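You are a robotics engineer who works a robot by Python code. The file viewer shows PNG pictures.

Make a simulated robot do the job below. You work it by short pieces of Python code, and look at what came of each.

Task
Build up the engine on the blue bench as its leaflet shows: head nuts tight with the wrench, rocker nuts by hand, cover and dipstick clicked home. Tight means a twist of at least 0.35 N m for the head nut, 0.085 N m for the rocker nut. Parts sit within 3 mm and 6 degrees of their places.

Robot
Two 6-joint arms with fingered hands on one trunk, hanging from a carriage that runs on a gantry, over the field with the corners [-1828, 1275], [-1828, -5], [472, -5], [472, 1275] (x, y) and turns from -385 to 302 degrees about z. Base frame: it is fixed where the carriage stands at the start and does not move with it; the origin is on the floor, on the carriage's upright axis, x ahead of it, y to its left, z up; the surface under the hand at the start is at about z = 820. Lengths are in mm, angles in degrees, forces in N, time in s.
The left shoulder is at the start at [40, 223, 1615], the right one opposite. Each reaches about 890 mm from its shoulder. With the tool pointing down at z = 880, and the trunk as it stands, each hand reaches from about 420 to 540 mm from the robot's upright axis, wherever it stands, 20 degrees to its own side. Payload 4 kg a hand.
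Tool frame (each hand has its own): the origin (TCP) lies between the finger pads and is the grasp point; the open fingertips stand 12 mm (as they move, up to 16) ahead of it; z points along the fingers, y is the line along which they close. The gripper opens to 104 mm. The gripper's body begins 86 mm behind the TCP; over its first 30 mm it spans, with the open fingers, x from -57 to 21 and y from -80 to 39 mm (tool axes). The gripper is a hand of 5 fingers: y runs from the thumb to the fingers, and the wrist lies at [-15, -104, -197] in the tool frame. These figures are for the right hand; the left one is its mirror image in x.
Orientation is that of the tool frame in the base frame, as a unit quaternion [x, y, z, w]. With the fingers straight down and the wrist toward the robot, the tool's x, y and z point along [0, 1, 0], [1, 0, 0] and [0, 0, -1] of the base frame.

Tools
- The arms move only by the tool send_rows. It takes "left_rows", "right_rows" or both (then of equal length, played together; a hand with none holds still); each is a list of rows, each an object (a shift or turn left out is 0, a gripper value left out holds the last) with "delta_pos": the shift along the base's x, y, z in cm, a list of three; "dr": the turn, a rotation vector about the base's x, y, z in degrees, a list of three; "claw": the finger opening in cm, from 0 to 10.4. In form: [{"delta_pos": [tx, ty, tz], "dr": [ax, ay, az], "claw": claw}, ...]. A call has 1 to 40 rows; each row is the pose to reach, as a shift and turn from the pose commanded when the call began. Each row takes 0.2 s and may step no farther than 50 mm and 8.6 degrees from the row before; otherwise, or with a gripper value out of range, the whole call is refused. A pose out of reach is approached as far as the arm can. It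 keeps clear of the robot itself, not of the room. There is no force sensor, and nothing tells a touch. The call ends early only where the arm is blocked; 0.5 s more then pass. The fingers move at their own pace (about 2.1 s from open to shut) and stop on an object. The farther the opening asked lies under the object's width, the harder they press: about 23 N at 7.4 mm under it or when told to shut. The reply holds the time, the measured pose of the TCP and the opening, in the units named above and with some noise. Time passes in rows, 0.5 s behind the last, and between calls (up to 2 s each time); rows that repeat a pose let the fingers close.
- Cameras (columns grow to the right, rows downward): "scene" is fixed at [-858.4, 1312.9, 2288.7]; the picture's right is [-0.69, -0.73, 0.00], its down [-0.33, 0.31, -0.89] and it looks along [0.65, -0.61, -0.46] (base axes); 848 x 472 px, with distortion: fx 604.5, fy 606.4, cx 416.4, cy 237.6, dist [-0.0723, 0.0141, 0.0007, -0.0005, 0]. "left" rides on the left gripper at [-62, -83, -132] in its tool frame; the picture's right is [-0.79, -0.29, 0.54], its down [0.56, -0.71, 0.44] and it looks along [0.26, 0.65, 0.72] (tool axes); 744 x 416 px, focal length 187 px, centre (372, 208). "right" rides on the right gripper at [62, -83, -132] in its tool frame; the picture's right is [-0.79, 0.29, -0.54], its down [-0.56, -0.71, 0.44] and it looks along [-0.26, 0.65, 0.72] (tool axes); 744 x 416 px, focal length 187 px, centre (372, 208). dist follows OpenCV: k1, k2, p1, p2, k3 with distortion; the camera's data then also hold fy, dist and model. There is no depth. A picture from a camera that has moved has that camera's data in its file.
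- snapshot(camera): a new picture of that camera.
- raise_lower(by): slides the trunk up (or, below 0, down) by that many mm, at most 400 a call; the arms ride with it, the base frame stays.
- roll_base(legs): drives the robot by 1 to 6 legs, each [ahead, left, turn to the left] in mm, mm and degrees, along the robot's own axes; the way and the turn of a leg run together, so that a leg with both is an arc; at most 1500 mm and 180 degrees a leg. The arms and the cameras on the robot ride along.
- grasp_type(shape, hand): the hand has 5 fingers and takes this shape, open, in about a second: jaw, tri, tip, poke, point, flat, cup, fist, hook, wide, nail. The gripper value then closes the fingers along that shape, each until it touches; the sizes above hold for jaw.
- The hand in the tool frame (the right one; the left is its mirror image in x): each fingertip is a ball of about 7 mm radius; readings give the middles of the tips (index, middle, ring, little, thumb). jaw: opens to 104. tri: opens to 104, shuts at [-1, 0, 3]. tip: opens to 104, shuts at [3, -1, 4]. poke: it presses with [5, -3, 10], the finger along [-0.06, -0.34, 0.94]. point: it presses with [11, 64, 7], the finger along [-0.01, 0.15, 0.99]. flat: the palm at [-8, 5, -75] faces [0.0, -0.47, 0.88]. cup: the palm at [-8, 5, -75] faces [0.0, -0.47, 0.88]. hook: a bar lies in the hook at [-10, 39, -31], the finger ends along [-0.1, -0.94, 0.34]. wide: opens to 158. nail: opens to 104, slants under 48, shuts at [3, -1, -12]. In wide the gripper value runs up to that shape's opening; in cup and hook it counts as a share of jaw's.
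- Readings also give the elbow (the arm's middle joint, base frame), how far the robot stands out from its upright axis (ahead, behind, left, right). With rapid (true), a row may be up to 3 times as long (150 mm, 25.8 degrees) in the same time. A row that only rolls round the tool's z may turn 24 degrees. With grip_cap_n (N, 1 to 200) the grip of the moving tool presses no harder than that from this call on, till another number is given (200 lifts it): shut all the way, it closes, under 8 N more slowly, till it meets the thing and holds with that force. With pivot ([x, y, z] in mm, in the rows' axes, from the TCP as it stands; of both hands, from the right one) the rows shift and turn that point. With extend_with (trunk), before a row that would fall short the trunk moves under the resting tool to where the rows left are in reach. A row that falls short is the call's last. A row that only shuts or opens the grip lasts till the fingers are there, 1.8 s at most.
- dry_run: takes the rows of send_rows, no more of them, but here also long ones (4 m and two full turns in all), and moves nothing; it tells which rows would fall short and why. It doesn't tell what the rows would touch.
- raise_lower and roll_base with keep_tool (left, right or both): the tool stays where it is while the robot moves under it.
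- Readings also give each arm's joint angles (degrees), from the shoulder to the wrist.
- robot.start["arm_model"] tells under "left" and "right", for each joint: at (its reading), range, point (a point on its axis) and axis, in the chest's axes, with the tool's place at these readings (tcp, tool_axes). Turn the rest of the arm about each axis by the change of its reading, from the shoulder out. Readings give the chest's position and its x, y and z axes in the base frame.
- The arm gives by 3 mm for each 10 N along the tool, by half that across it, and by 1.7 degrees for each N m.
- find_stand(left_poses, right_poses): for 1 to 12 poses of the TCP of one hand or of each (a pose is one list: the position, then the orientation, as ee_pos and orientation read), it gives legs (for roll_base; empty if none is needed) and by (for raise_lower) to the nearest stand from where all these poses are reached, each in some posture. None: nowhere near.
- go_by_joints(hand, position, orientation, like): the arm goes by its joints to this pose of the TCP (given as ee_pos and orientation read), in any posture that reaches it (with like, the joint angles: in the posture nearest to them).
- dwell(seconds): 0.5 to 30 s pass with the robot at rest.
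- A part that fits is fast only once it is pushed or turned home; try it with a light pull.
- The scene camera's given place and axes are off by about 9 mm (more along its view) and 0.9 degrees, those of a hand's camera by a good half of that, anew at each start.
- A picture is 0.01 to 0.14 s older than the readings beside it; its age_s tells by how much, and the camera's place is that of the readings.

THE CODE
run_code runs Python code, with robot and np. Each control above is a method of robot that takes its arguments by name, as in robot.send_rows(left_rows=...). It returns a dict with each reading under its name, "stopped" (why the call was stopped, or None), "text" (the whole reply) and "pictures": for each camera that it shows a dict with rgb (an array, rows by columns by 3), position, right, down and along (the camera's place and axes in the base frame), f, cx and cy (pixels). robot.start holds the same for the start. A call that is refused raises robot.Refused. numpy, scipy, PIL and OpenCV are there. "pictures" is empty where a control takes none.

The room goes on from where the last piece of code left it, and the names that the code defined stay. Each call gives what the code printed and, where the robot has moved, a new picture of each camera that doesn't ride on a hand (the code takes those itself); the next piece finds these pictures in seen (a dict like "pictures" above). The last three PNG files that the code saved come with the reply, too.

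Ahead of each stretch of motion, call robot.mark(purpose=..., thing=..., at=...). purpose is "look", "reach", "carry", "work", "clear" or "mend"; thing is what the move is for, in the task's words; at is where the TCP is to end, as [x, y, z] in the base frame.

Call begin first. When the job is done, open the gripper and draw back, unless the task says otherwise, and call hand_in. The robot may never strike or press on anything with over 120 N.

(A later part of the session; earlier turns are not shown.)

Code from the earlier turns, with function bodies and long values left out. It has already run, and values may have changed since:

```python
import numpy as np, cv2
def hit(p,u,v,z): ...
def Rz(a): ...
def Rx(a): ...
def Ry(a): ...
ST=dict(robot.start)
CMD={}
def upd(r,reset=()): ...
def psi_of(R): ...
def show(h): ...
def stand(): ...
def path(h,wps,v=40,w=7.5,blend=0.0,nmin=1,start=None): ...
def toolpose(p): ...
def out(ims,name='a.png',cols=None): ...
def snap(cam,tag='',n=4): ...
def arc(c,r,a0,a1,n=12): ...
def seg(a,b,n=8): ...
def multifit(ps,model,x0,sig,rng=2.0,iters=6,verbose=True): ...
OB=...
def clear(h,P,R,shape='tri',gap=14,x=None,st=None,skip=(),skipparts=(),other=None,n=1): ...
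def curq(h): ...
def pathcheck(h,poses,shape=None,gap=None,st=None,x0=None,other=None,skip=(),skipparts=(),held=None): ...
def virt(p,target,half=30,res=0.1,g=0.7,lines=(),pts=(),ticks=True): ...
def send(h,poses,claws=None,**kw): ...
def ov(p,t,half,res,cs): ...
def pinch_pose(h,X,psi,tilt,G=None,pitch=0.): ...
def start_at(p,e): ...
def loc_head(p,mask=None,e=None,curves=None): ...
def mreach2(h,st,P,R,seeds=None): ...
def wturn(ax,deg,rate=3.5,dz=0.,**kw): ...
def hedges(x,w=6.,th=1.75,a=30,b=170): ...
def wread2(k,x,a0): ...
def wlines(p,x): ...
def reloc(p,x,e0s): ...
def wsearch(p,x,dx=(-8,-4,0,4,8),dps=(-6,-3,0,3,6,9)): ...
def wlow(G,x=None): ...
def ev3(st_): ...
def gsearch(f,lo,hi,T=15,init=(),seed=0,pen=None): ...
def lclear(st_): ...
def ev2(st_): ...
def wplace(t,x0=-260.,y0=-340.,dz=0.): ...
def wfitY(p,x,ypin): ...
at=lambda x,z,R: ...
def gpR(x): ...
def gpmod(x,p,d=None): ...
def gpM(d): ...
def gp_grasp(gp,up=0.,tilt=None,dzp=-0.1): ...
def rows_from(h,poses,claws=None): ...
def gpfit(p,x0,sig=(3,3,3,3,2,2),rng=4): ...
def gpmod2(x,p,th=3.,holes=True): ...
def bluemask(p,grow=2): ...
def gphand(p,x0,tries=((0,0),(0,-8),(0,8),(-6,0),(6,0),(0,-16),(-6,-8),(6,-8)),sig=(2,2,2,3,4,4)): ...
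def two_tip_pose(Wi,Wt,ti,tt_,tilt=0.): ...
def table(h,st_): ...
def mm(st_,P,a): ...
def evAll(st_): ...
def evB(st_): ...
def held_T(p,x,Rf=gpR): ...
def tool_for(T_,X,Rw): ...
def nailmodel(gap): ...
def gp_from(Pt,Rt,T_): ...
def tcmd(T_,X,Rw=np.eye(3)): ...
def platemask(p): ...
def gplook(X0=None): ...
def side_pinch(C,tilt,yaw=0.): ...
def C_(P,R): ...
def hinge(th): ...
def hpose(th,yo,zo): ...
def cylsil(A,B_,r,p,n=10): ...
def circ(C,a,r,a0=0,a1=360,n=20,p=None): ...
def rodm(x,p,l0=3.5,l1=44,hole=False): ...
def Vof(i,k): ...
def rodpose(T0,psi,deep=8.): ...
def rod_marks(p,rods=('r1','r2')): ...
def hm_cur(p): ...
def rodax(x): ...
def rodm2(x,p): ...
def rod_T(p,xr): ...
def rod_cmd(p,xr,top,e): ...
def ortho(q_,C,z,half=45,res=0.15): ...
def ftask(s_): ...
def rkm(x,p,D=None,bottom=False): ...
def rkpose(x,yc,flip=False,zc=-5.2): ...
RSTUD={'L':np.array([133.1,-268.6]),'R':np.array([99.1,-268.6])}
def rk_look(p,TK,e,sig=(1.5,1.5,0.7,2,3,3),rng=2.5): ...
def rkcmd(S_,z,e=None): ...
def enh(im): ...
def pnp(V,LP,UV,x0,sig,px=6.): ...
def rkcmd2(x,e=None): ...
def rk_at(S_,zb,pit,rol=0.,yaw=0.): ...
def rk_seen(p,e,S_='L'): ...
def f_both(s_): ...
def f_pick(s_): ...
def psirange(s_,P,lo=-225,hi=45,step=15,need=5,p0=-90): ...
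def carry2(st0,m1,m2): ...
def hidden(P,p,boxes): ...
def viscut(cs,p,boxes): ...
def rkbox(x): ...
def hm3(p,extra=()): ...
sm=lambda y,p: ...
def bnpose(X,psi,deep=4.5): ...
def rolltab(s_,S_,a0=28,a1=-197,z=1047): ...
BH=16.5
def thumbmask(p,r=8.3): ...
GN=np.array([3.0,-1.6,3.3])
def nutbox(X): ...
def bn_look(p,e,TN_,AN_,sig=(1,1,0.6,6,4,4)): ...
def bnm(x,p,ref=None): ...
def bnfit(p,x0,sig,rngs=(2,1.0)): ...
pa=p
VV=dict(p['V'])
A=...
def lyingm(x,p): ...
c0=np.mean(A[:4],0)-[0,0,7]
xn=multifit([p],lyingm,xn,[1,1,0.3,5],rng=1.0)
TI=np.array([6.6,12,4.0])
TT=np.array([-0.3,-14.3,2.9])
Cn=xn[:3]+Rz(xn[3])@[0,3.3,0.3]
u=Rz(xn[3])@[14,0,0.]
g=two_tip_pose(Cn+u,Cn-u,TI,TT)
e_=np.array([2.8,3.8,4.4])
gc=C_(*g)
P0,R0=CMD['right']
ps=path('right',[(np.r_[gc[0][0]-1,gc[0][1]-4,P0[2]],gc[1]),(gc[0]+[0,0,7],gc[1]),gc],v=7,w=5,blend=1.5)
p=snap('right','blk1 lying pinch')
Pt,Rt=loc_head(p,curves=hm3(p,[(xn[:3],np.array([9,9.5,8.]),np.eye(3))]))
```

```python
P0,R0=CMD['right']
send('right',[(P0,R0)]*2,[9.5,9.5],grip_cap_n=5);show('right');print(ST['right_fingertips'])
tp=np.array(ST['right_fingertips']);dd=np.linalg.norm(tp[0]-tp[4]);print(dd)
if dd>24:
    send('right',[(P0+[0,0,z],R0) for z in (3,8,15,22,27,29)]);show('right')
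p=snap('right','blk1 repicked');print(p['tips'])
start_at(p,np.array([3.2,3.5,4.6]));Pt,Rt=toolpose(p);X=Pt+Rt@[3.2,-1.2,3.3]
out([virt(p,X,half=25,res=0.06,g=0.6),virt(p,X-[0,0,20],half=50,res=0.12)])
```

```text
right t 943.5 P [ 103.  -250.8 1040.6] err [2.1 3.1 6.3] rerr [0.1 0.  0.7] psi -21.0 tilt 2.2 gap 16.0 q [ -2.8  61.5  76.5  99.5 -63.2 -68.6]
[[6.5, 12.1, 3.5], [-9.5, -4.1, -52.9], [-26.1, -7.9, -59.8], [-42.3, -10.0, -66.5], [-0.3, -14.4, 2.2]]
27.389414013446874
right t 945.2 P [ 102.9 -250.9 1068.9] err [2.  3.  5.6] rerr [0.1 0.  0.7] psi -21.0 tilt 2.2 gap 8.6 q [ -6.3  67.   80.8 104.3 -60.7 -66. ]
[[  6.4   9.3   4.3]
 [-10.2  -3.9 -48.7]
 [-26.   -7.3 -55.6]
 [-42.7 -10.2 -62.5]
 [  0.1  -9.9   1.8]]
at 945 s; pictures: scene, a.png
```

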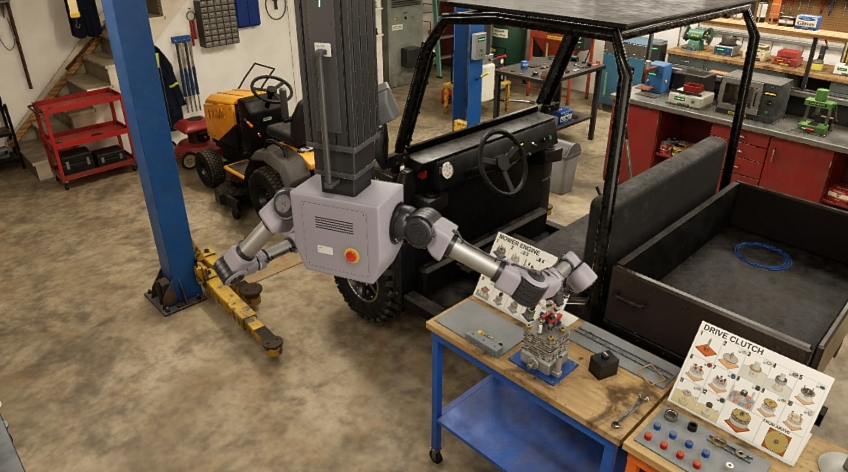

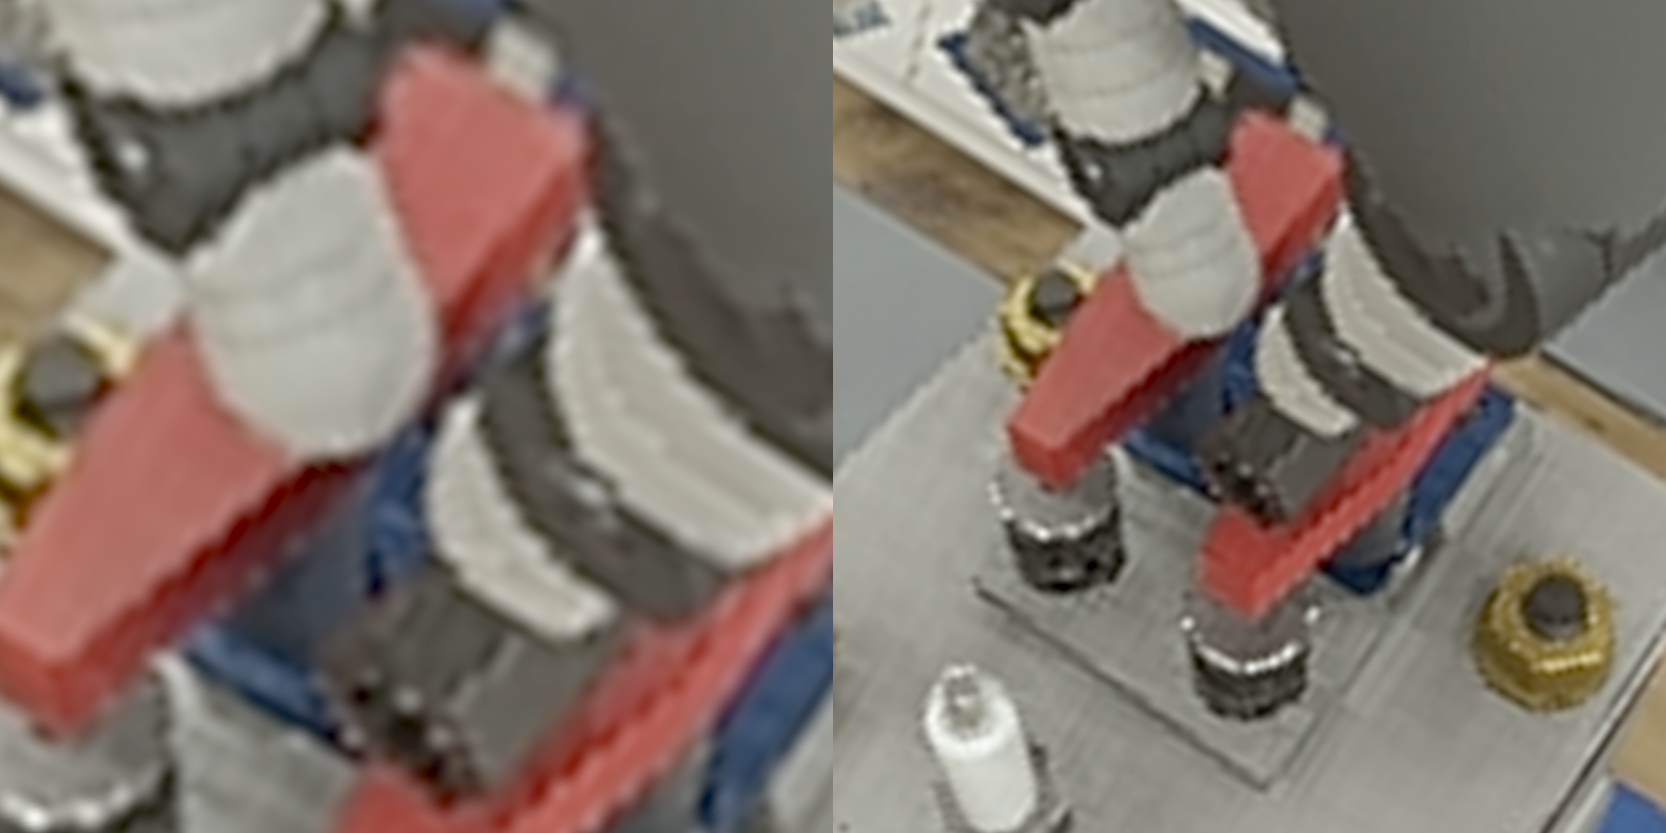

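```python
Pt,Rt=loc_head(p,curves=hm3(p,[(xn[:3],np.array([9,9.5,8.]),np.eye(3))]));p['mask']=thumbmask(p)
xn2=multifit([p],lyingm,xn,[1,1,0.3,5],rng=1.5);xn2=multifit([p],lyingm,xn2,[1,1,0.3,5],rng=1.0)
out([ov(p,xn[:3],22,0.05,lyingm(xn2,p))])
OB['rockL']=('b',np.r_[RSTUD['L']+[0,-11],1022.5],np.array([8.5,22,5.5]),np.eye(3));OB['rockR']=('b',np.r_[RSTUD['R']+[0,-11],1022.5],np.array([8.5,22,5.5]),np.eye(3))
for k in 'LR': OB['nose'+k]=('b',np.r_[RSTUD[k]+[0,22],1022.5],np.array([6.5,11,5.5]),np.eye(3))
TI=np.array([6.5,10.8,4.0]);TT=np.array([-0.3,-13.2,2.6])
for tl in (22,28):
    Cn=xn2[:3]+Rz(xn2[3])@[0,3.2,0.];u=Rz(xn2[3])@Ry(tl)@[13,0,0.]
    g=two_tip_pose(Cn+u,Cn-u,TI,TT);m,xq=mreach2('right',stand(),*g,seeds=[curq('right')]);print(tl,g[0],g[1][:,2],m,xq,clear('right',*g,'tip',22,x=xq,n=5))
```

```text
fit [-0.05 -0.1  -0.28  0.01 -0.03  0.03] sd [0.31 0.34 0.27 0.08 0.08 0.06] n 176 / 228 med 0.28
tool by camera [ 104.  -250.4 1067.3] minus reading [ 1.1  0.5 -1.6] minus cmd [3.1 3.6 4. ]
fit [ 102.59 -249.43 1034.94   -5.38] sd [0.17 0.23 0.29 1.32] med [0.19]
fit [ 102.54 -249.4  1034.94   -5.47] sd [0.16 0.23 0.29 1.29] med [0.15]
22 [ 103.9 -249.6 1038. ] [-0.3  0.  -0.9] 34.520244416319926 [ -1.4  54.5  89.   65.3 -71.6 -49.2] [(-3.0, 'noseL', 'indextip'), (0.7, 'rockL', 'indextip'), (4.3, 'rstudL', 'index'), (5.9, 'noseR', 'thumbtip'), (8.3, 'rockR', 'indextip')]
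28 [ 104.2 -249.7 1037.8] [-0.4  0.  -0.9] 35.09185536761174 [  0.9  50.4  90.2  55.4 -77.3 -47.3] [(-4.8, 'noseL', 'index'), (-0.4, 'rockL', 'index'), (4.5, 'rstudL', 'index'), (7.1, 'noseR', 'thumbtip'), (7.7, 'rockR', 'indextip')]
at 945 s; pictures: a.png
```

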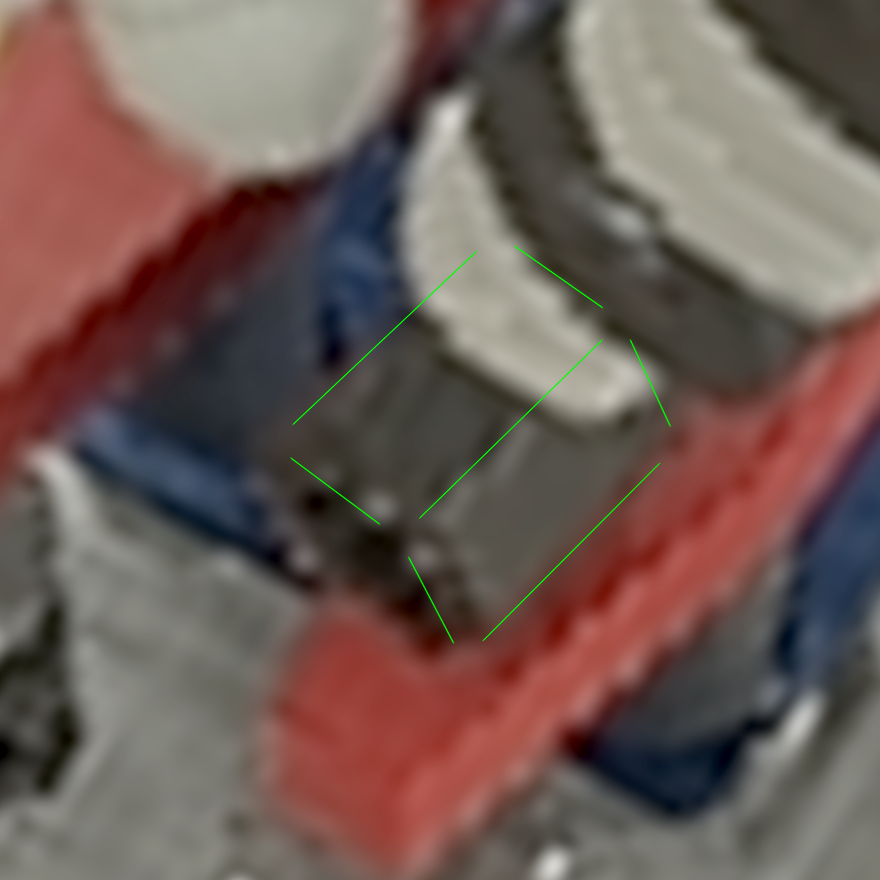

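```python
xn=np.array([102.6,-250.2,1035,-5.5])
Cn=xn[:3]+Rz(xn[3])@[0,3.2,0.];u=Rz(xn[3])@Ry(22)@[13,0,0.]
g=two_tip_pose(Cn+u,Cn-u,TI,TT);e_=np.array([3.1,3.5,4.2]);gc=C_(*g)
ps=path('right',[(gc[0]-gc[1][:,2]*16+[-1,0,2],gc[1]),gc],v=7,w=6,blend=1.5)
print(pathcheck('right',[(P+e_,R) for P,R in ps],'tip',18))
robot.mark(purpose='mend',thing='rocker nut',at=list(map(float,g[0])))
send('right',ps,[20]*len(ps));show('right')
p=snap('right','blk1 lying pinch 2');print(p['tips'])
start_at(p,e_);Pt,Rt=loc_head(p,curves=hm3(p,[(xn[:3],np.array([9,9.5,8.]),np.eye(3))]));p['mask']=thumbmask(p)
xn2=multifit([p],lyingm,xn,[1,1,0.3,5],rng=1.5);xn2=multifit([p],lyingm,xn2,[1,1,0.3,5],rng=1.0)
print(((Pt+p['tips'][[0,4]]@Rt.T-xn2[:3])@Rz(xn2[3])@Ry(30)).round(1))
out([ov(p,xn[:3],25,0.06,lyingm(xn2,p)),virt(p,xn[:3],half=25,res=0.06,g=0.55)])
```

```text
{'margin': 42.4, 'clear': (-1.5, 'noseL', 'index', 7), 'jump': 10, 'n': 8, 'x': array([ -0.9,  54.1,  88.7,  64.7, -72.2, -48.6])}
right t 947.1 P [ 102.9 -251.  1039. ] err [2.1 2.9 5.2] rerr [ 0.4 -0.2  0.7] psi -21.1 tilt 18.8 gap 19.3 q [ -0.5  54.2  88.4  65.3 -72.8 -49.6]
[[  7.3  16.1   4.4]
 [ -9.8  -4.7 -46.8]
 [-26.   -7.3 -55.6]
 [-42.7 -10.2 -62.5]
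 [ -0.1 -17.3   3. ]]
fit [ 0.06 -0.07  0.13  0.01  0.03 -0.02] sd [0.31 0.32 0.24 0.09 0.08 0.06] n 126 / 165 med 0.18
tool by camera [ 103.6 -250.  1040.3] minus reading [0.7 1.  1.3] minus cmd [2.7 4.  6.5]
fit [ 102.23 -250.99 1035.07   -8.82] sd [0.12 0.23 0.29 1.13] med [0.27]
fit [ 102.07 -251.09 1035.09   -6.42] sd [0.11 0.21 0.29 0.99] med [0.14]
[[ 16.5   4.2   4.2]
 [-17.3   5.7  -0.9]]
at 947 s; pictures: scene, a.png
```

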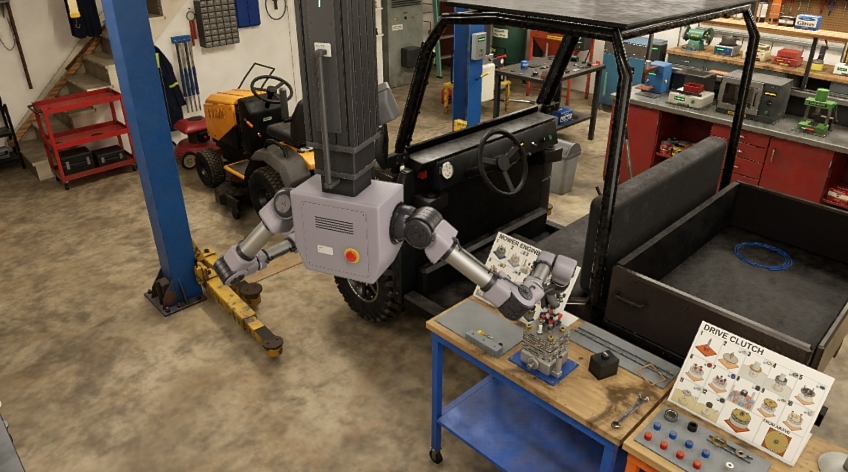

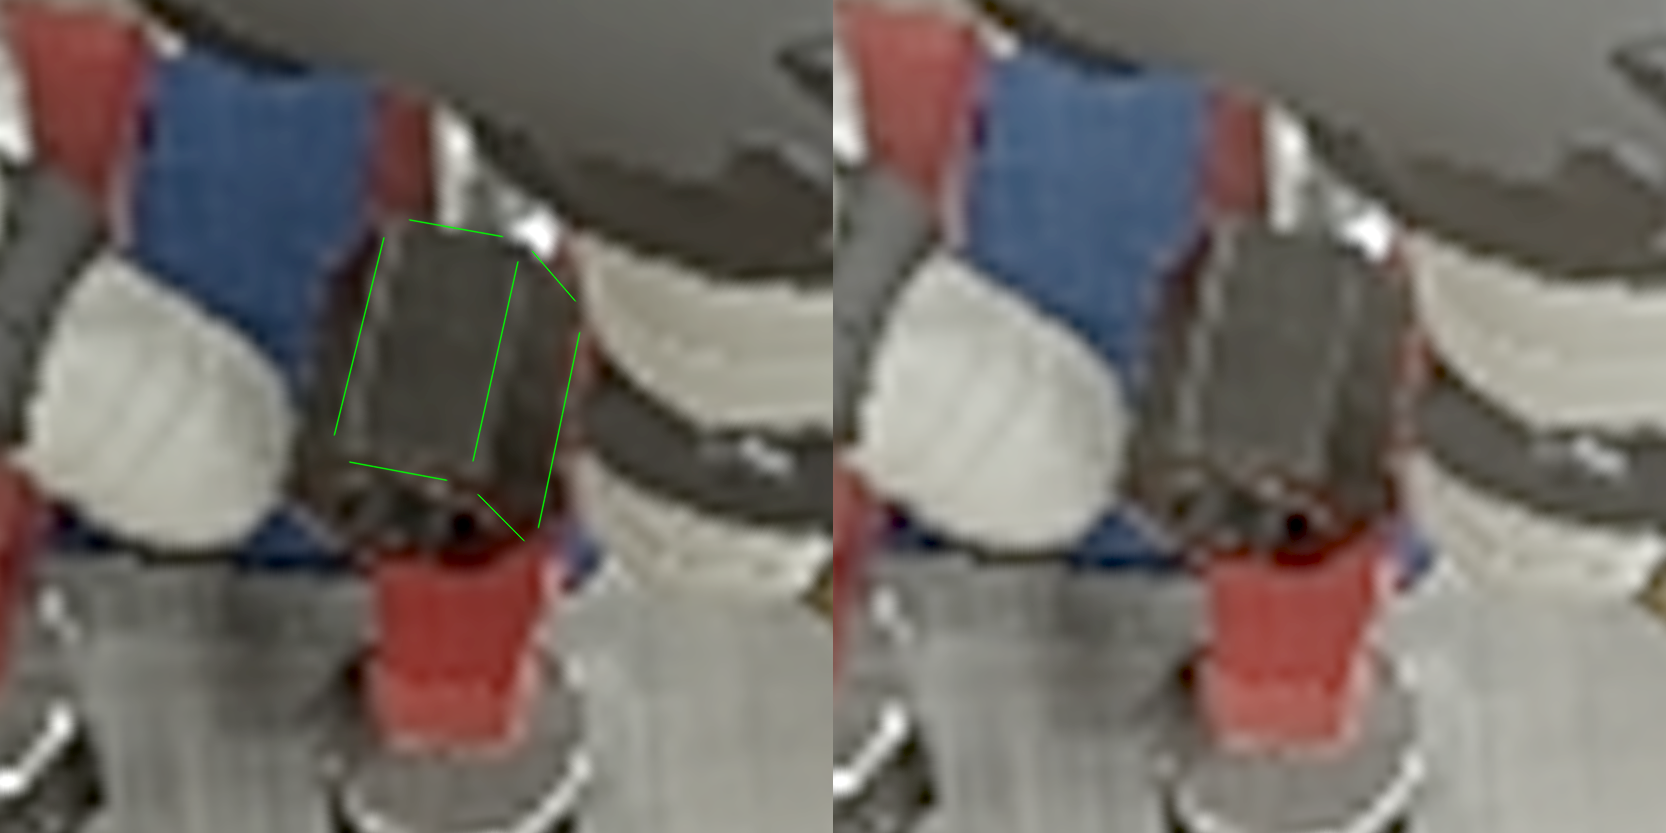

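```python
P0,R0=CMD['right'];d=Rz(xn2[3])@(Ry(30)@[-0.3,-1.3,-1.9]);print(d)
P1=P0+d
send('right',[(P1,R0),(P1,R0),(P1,R0),(P1,R0)],[20,10.5,10.5,10.5],grip_cap_n=5);show('right')
tp=np.array(ST['right_fingertips']);dd=np.linalg.norm(tp[0]-tp[4]);print(tp[[0,4]],dd)
p=snap('right','blk1 pinched 2')
start_at(p,[2.7,4,5.5]);Pt,Rt=loc_head(p,curves=hm3(p,[(xn[:3],np.array([9,9.5,8.]),np.eye(3))]))
print(((Pt+p['tips'][[0,4]]@Rt.T-xn2[:3])@Rz(xn2[3])@Ry(30)).round(1))
out([ov(p,xn[:3],25,0.06,lyingm(xn2,p)),virt(p,xn[:3],half=25,res=0.06,g=0.55)])
```

```text
[-1.3 -1.2 -1.5]
right t 949.1 P [ 101.  -251.5 1037.7] err [1.5 3.6 5.4] rerr [ 0.2 -0.3  0.7] psi -21.1 tilt 18.7 gap 12.4 q [ -0.1  54.   87.7  65.3 -72.8 -50.2]
[[  6.4  11.7   3.6]
 [  0.1 -13.3   3.2]] 25.784685377176896
fit [ 0.08 -0.06  0.16  0.03  0.01 -0.02] sd [0.3  0.31 0.23 0.09 0.08 0.06] n 131 / 177 med 0.21
tool by camera [ 101.5 -250.9 1038.2] minus reading [0.5 0.6 0.5] minus cmd [2.1 4.2 5.8]
[[ 11.4   3.3   1.4]
 [-14.    3.7  -3.2]]
at 949 s; pictures: scene, a.png
```

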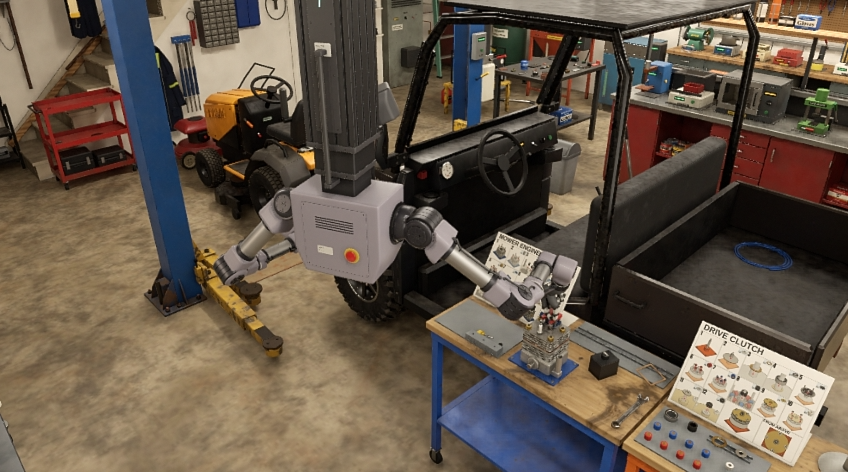

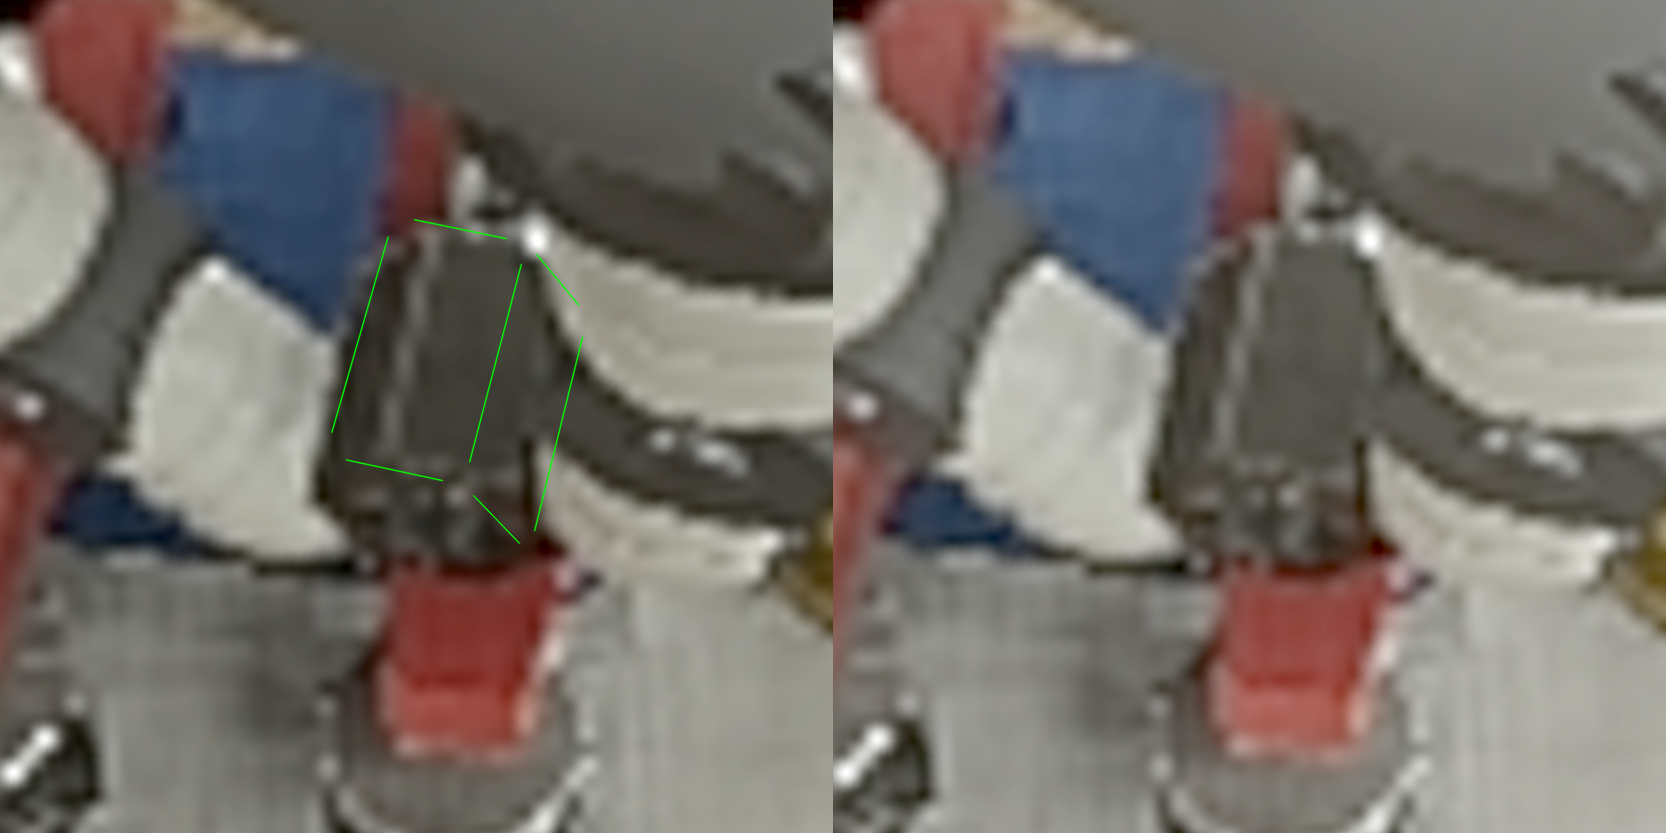

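```python
P0,R0=CMD['right'];e_=np.array([2.6,3.8,5.0])
g=bnpose(np.r_[100.5,-256,1069.],-6);gc=C_(*g)
ps=path('right',[(P0+[0,0,14],R0),gc],v=7,w=5,blend=2)
print(pathcheck('right',[(P+e_,R) for P,R in ps],'tip',12))
send('right',ps);show('right')
p=snap('right','blk1 repicked');print(p['tips'])
start_at(p,e_);Pt,Rt=toolpose(p);X=Pt+Rt@[3.2,-1.2,3.3]
out([virt(p,X,half=25,res=0.06,g=0.6),virt(p,X-[0,0,20],half=50,res=0.12)])
```

```text
{'margin': 42.8, 'clear': (2.7, 'rstudL', 'index', 0), 'jump': 9, 'n': 7, 'x': array([ -1.8,  64.1,  79.2,  98.1, -65.3, -65.5])}
right t 950.9 P [ 100.1 -260.9 1069.9] err [1.7 2.3 7.1] rerr [-0.1  0.3  0.7] psi -19.0 tilt 0.4 gap 12.2 q [ -1.3  63.8  79.   97.6 -65.9 -66.1]
[[  6.4  11.7   3.6]
 [ -9.9  -3.4 -57.4]
 [-27.   -5.3 -64.3]
 [-42.9  -8.2 -69. ]
 [  0.1 -13.3   3.2]]
at 951 s; pictures: scene, a.png
```

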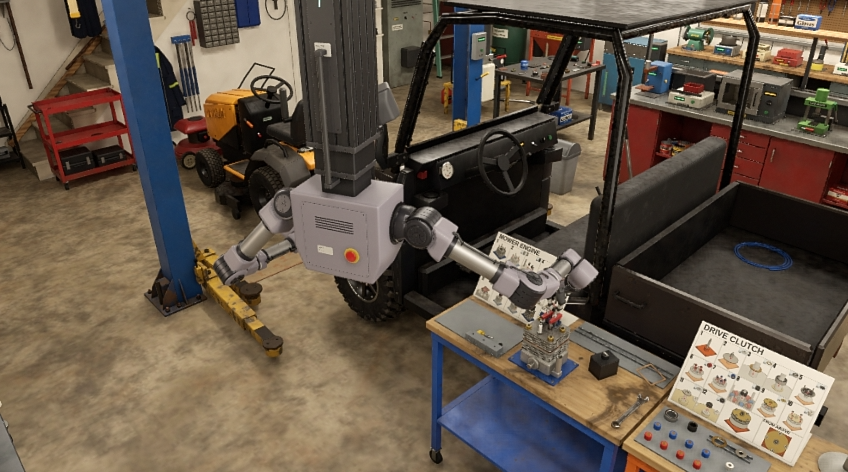

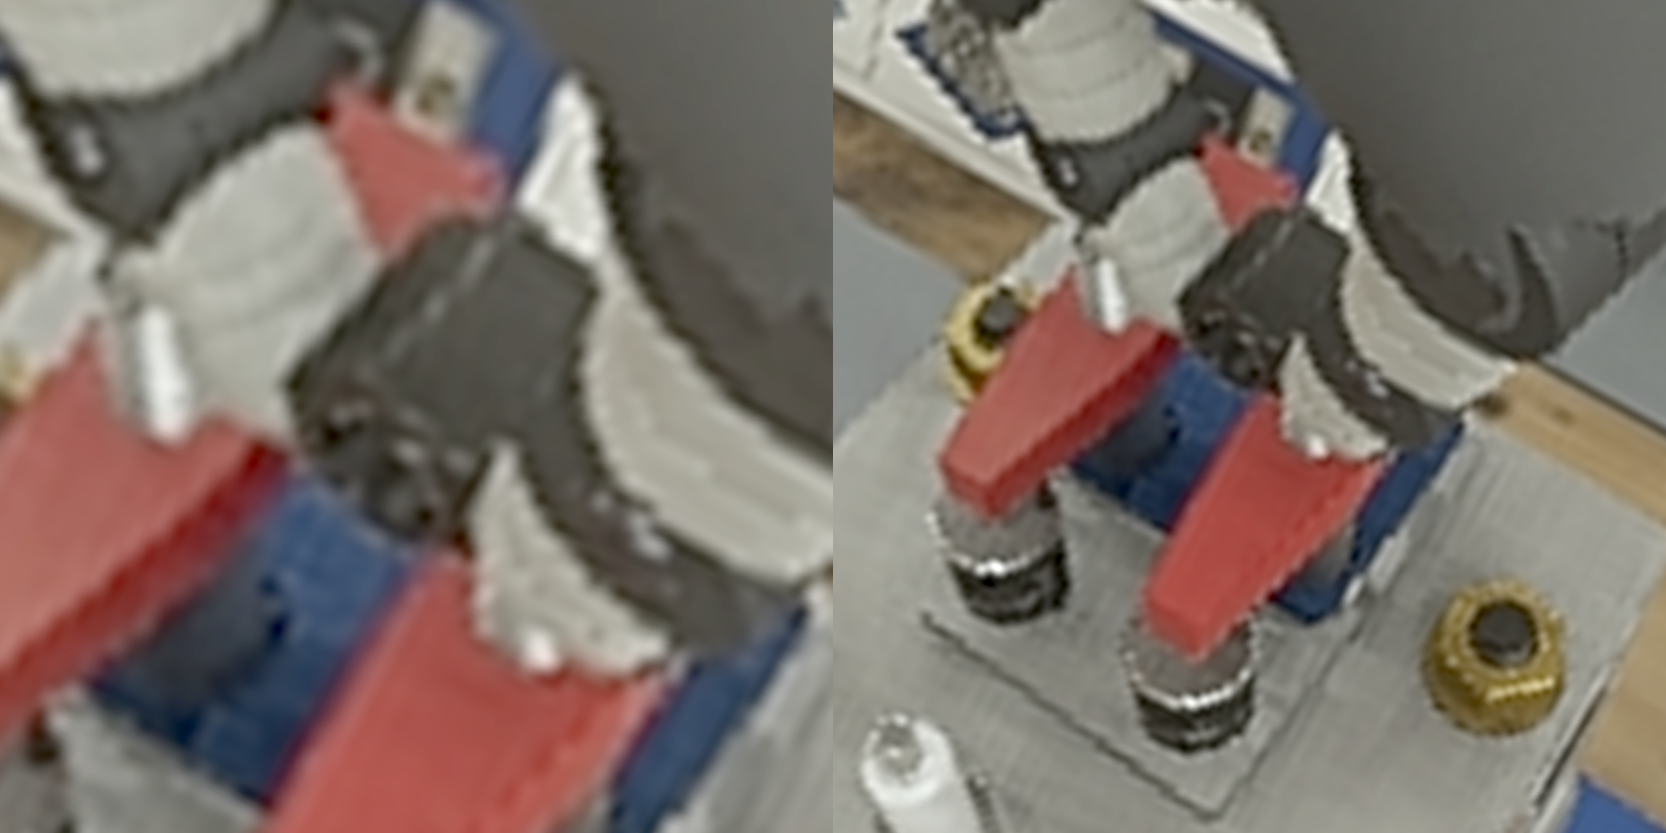

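```python
e_=np.array([2.6,3.3,5.5]);fw=Rz(-6)@[0,1,0.];E_=np.r_[RSTUD['R'],1043.4]-3.4*fw
GN=np.array([3.2,-0.8,3.4])
g=pinch_pose('right',E_-1.5*fw+[0,0,11.5],-6,0,G=GN);gc=C_(*g);P0,R0=CMD['right']
ps=path('right',[(np.r_[gc[0][:2],P0[2]-3],gc[1]),gc],v=8,blend=2)
send('right',ps,grip_cap_n=3);show('right')
p=snap('right','blk1 at edge');print(p['tips'])
start_at(p,e_);Pt,Rt=toolpose(p);X=Pt+Rt@GN
Pt,Rt=loc_head(p,curves=hm3(p,[(X-4*fw,np.array([9,10,9.]),np.eye(3))]));X=Pt+Rt@GN;print(X)
out([virt(p,X,half=25,res=0.06,g=0.6),virt(p,X-[0,0,20],half=50,res=0.12)])
```

```text
right t 952.4 P [  97.  -276.2 1058.5] err [1.3 3.9 5.7] rerr [-0.1  0.2  0.7] psi -19.0 tilt 0.4 gap 12.2 q [  6.7  58.4  71.9  91.8 -71.7 -69. ]
[[  6.4  11.7   3.6]
 [ -9.8  -3.9 -54.5]
 [-26.5  -5.6 -61.6]
 [-42.6  -8.5 -67. ]
 [ -0.2 -14.2   3.2]]
fit [-0.04 -0.08  0.29  0.05  0.02 -0.08] sd [0.26 0.31 0.24 0.08 0.07 0.06] n 208 / 286 med 0.23
tool by camera [  98.3 -276.7 1057. ] minus reading [ 1.3 -0.5 -1.5] minus cmd [2.6 3.4 4.2]
[  98.6 -273.4 1053.6]
at 952 s; pictures: scene, a.png
```

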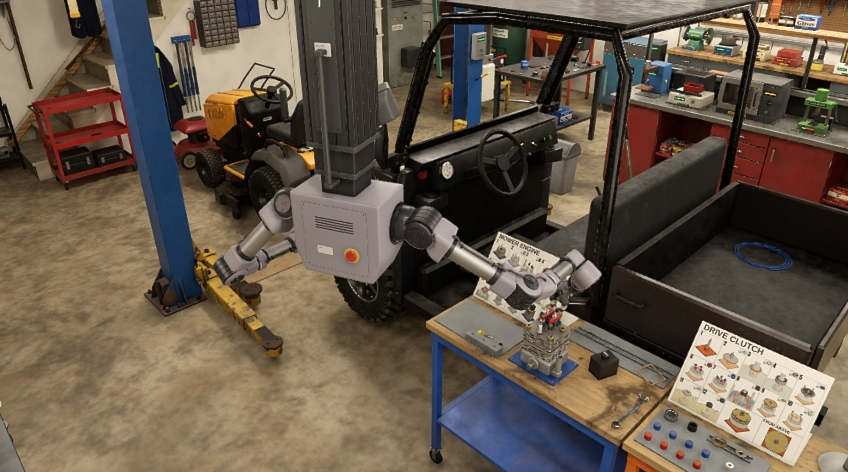

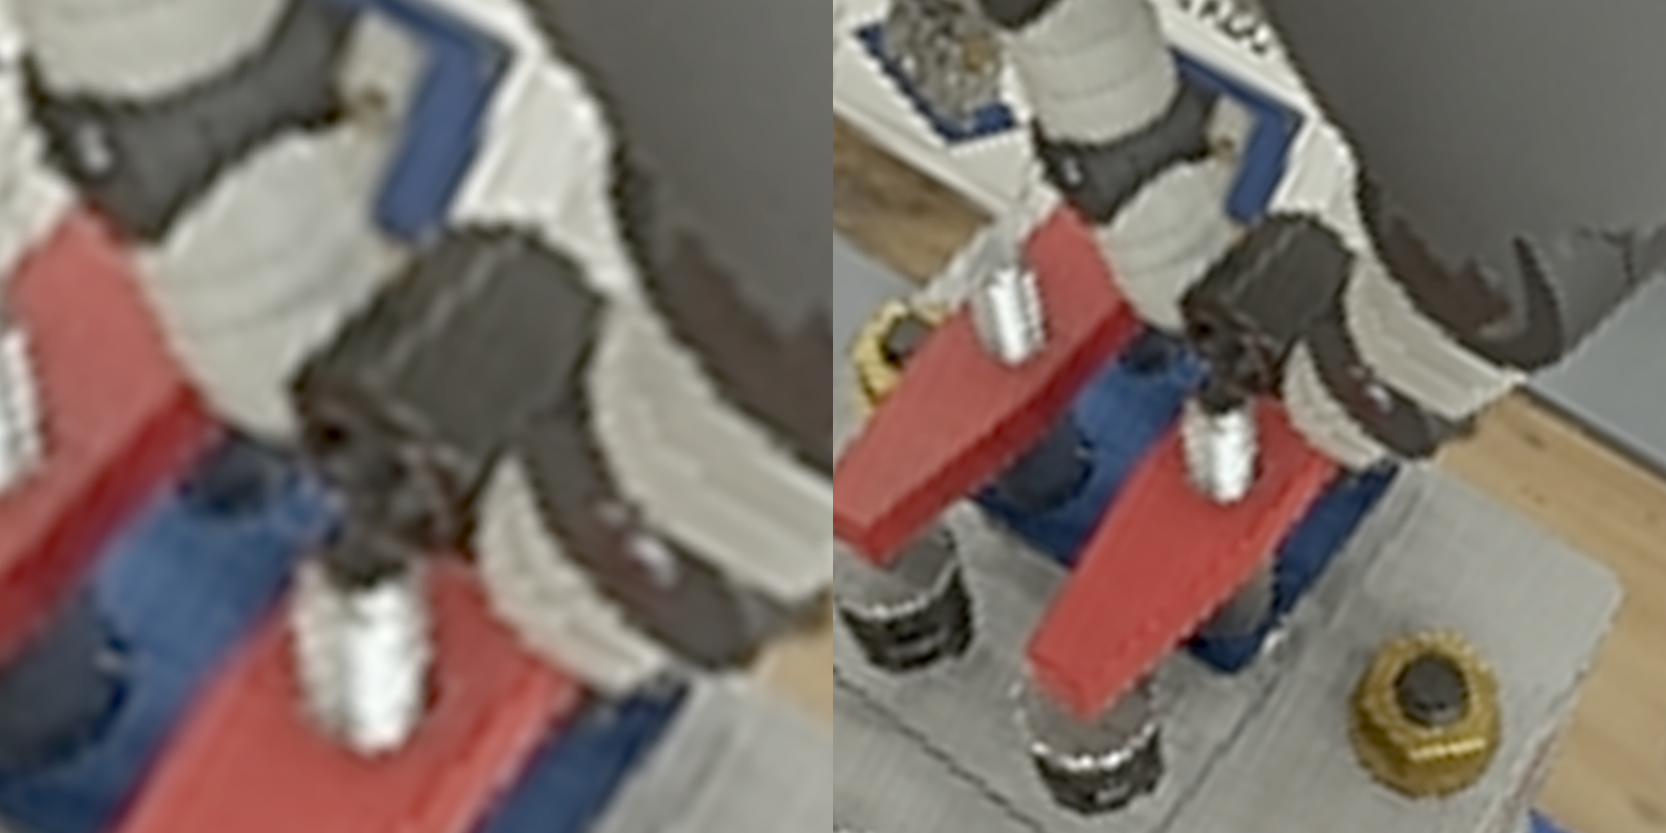

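```python
def lym2(x,p):
    """centre, yaw, pitch (front end up), roll; a vertex points up at roll 0"""
    R=Rz(x[3])@Rx(x[4])@Ry(x[5]);r=8.0;h=BH/2;cs=[];v=lambda b,y,r_=r:np.array([r_*np.cos(np.radians(b)),y,r_*np.sin(np.radians(b))])
    for a in (30,90,150): cs.append(seg(v(a,-h+1.5),v(a,h-1.5),8))
    for y,aa in ((-h+0.6,(30,90)),(h-0.6,(30,90,150,-30))):
        for a in aa: cs.append(seg(v(a,y)*0.85+v(a+60,y)*0.15,v(a,y)*0.15+v(a+60,y)*0.85,5))
    return [(x[:3]+c@R.T,0) for c in cs]
p['mask']=None
x0=np.r_[X-3.5*fw,-6,0,0]
xa=multifit([p],lym2,x0,[0.7,1.2,1,3,5,5],rng=1.3);xa=multifit([p],lym2,xa,[0.7,1.2,1,3,5,5],rng=0.8)
Ra=Rz(xa[3])@Rx(xa[4])@Ry(xa[5]);print(((Pt+p['tips'][[0,4]]@Rt.T-xa[:3])@Ra).round(1))
out([ov(p,X,18,0.04,lym2(x0,p)),ov(p,X,18,0.04,lym2(xa,p)+[(arc(np.r_[RSTUD['R'],1043.7],3.,0,360,20),0)])])
```

```text
fit [  97.57 -276.86 1053.52   -2.5    -2.42    3.21] sd [0.35 0.47 0.69 0.94 1.21 1.29] med [0.18]
fit [  97.58 -276.75 1053.75   -1.64   -3.88    2.92] sd [0.35 0.47 0.69 0.92 1.26 1.32] med [0.14]
[[ 13.8   2.7   0.5]
 [-12.9   4.2  -0.2]]
at 952 s; pictures: a.png
```

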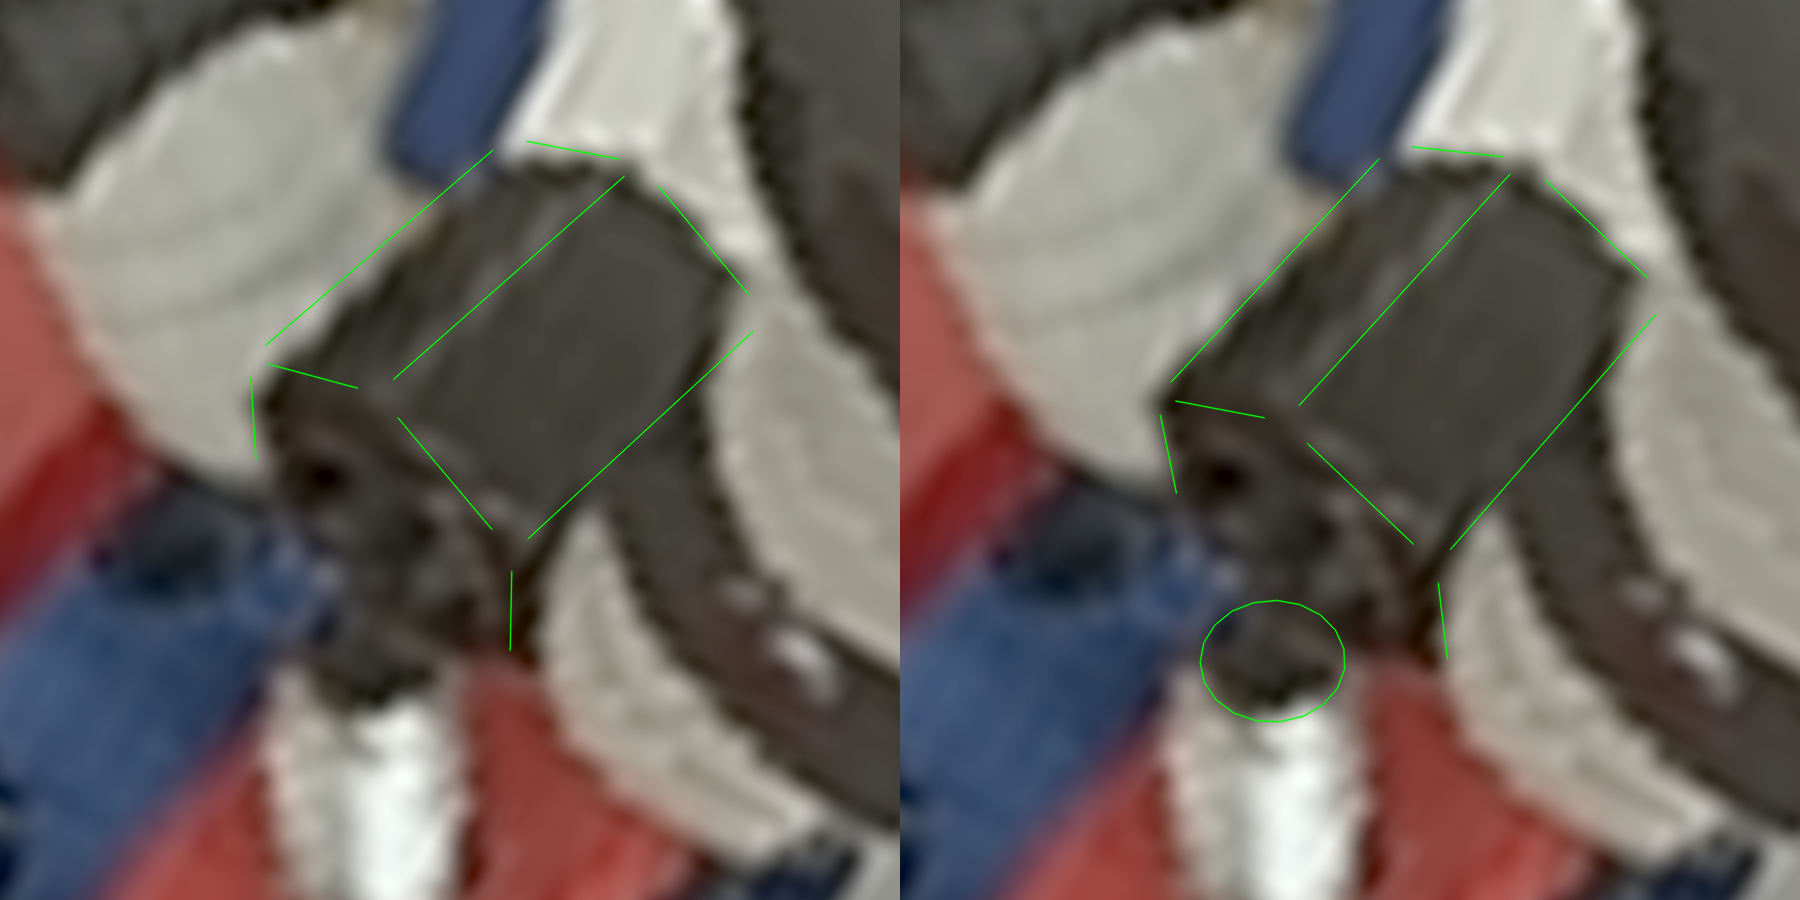

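```python
P0,R0=CMD['right'];C0=np.array([97.7,-273.3,1053.5]);E_=np.array([98.95,-272.2,1043.4])
pts=[E_+[0,-1.4,8.9]]+[E_+7.8*np.array([0,-np.sin(t),np.cos(t)]) for t in np.radians([14,28,42,56,70,82,92])]+[E_+[0,-8.0,-0.8],E_+[0,-10,0.5],E_+[0,-10.5,8],E_+[0,-10.5,17],E_+[0,-7,23]]
ps=[(P0+q_-C0,R0) for q_ in pts]
print(pathcheck('right',[(P+[2.6,3.4,4.2],R) for P,R in ps],'tip',12))
send('right',ps);show('right')
p=snap('right','blk1 rolled');print(p['tips'])
start_at(p,np.array([2.6,3.4,4.5]));Pt,Rt=toolpose(p);X=Pt+Rt@GN
out([virt(p,X,half=25,res=0.06,g=0.6),virt(p,X-[0,0,20],half=50,res=0.12)])
```

```text
{'margin': 41.7, 'clear': (3.6, 'rstudR', 'thumbtip', 1), 'jump': 2, 'n': 13, 'x': array([  7.5,  59. ,  72.4,  91.9, -72.2, -67.4])}
right t 955.4 P [  99.5 -282.9 1070.8] err [2.5 3.1 5.1] rerr [-0.1  0.3  0.7] psi -19.0 tilt 0.4 gap 12.3 q [  7.8  59.   72.5  91.7 -72.7 -67.8]
[[  6.1   9.8   3.3]
 [ -9.8  -3.9 -54.5]
 [-26.5  -5.6 -61.6]
 [-42.6  -8.5 -67. ]
 [ -0.1 -13.3   2. ]]
at 955 s; pictures: scene, a.png
```

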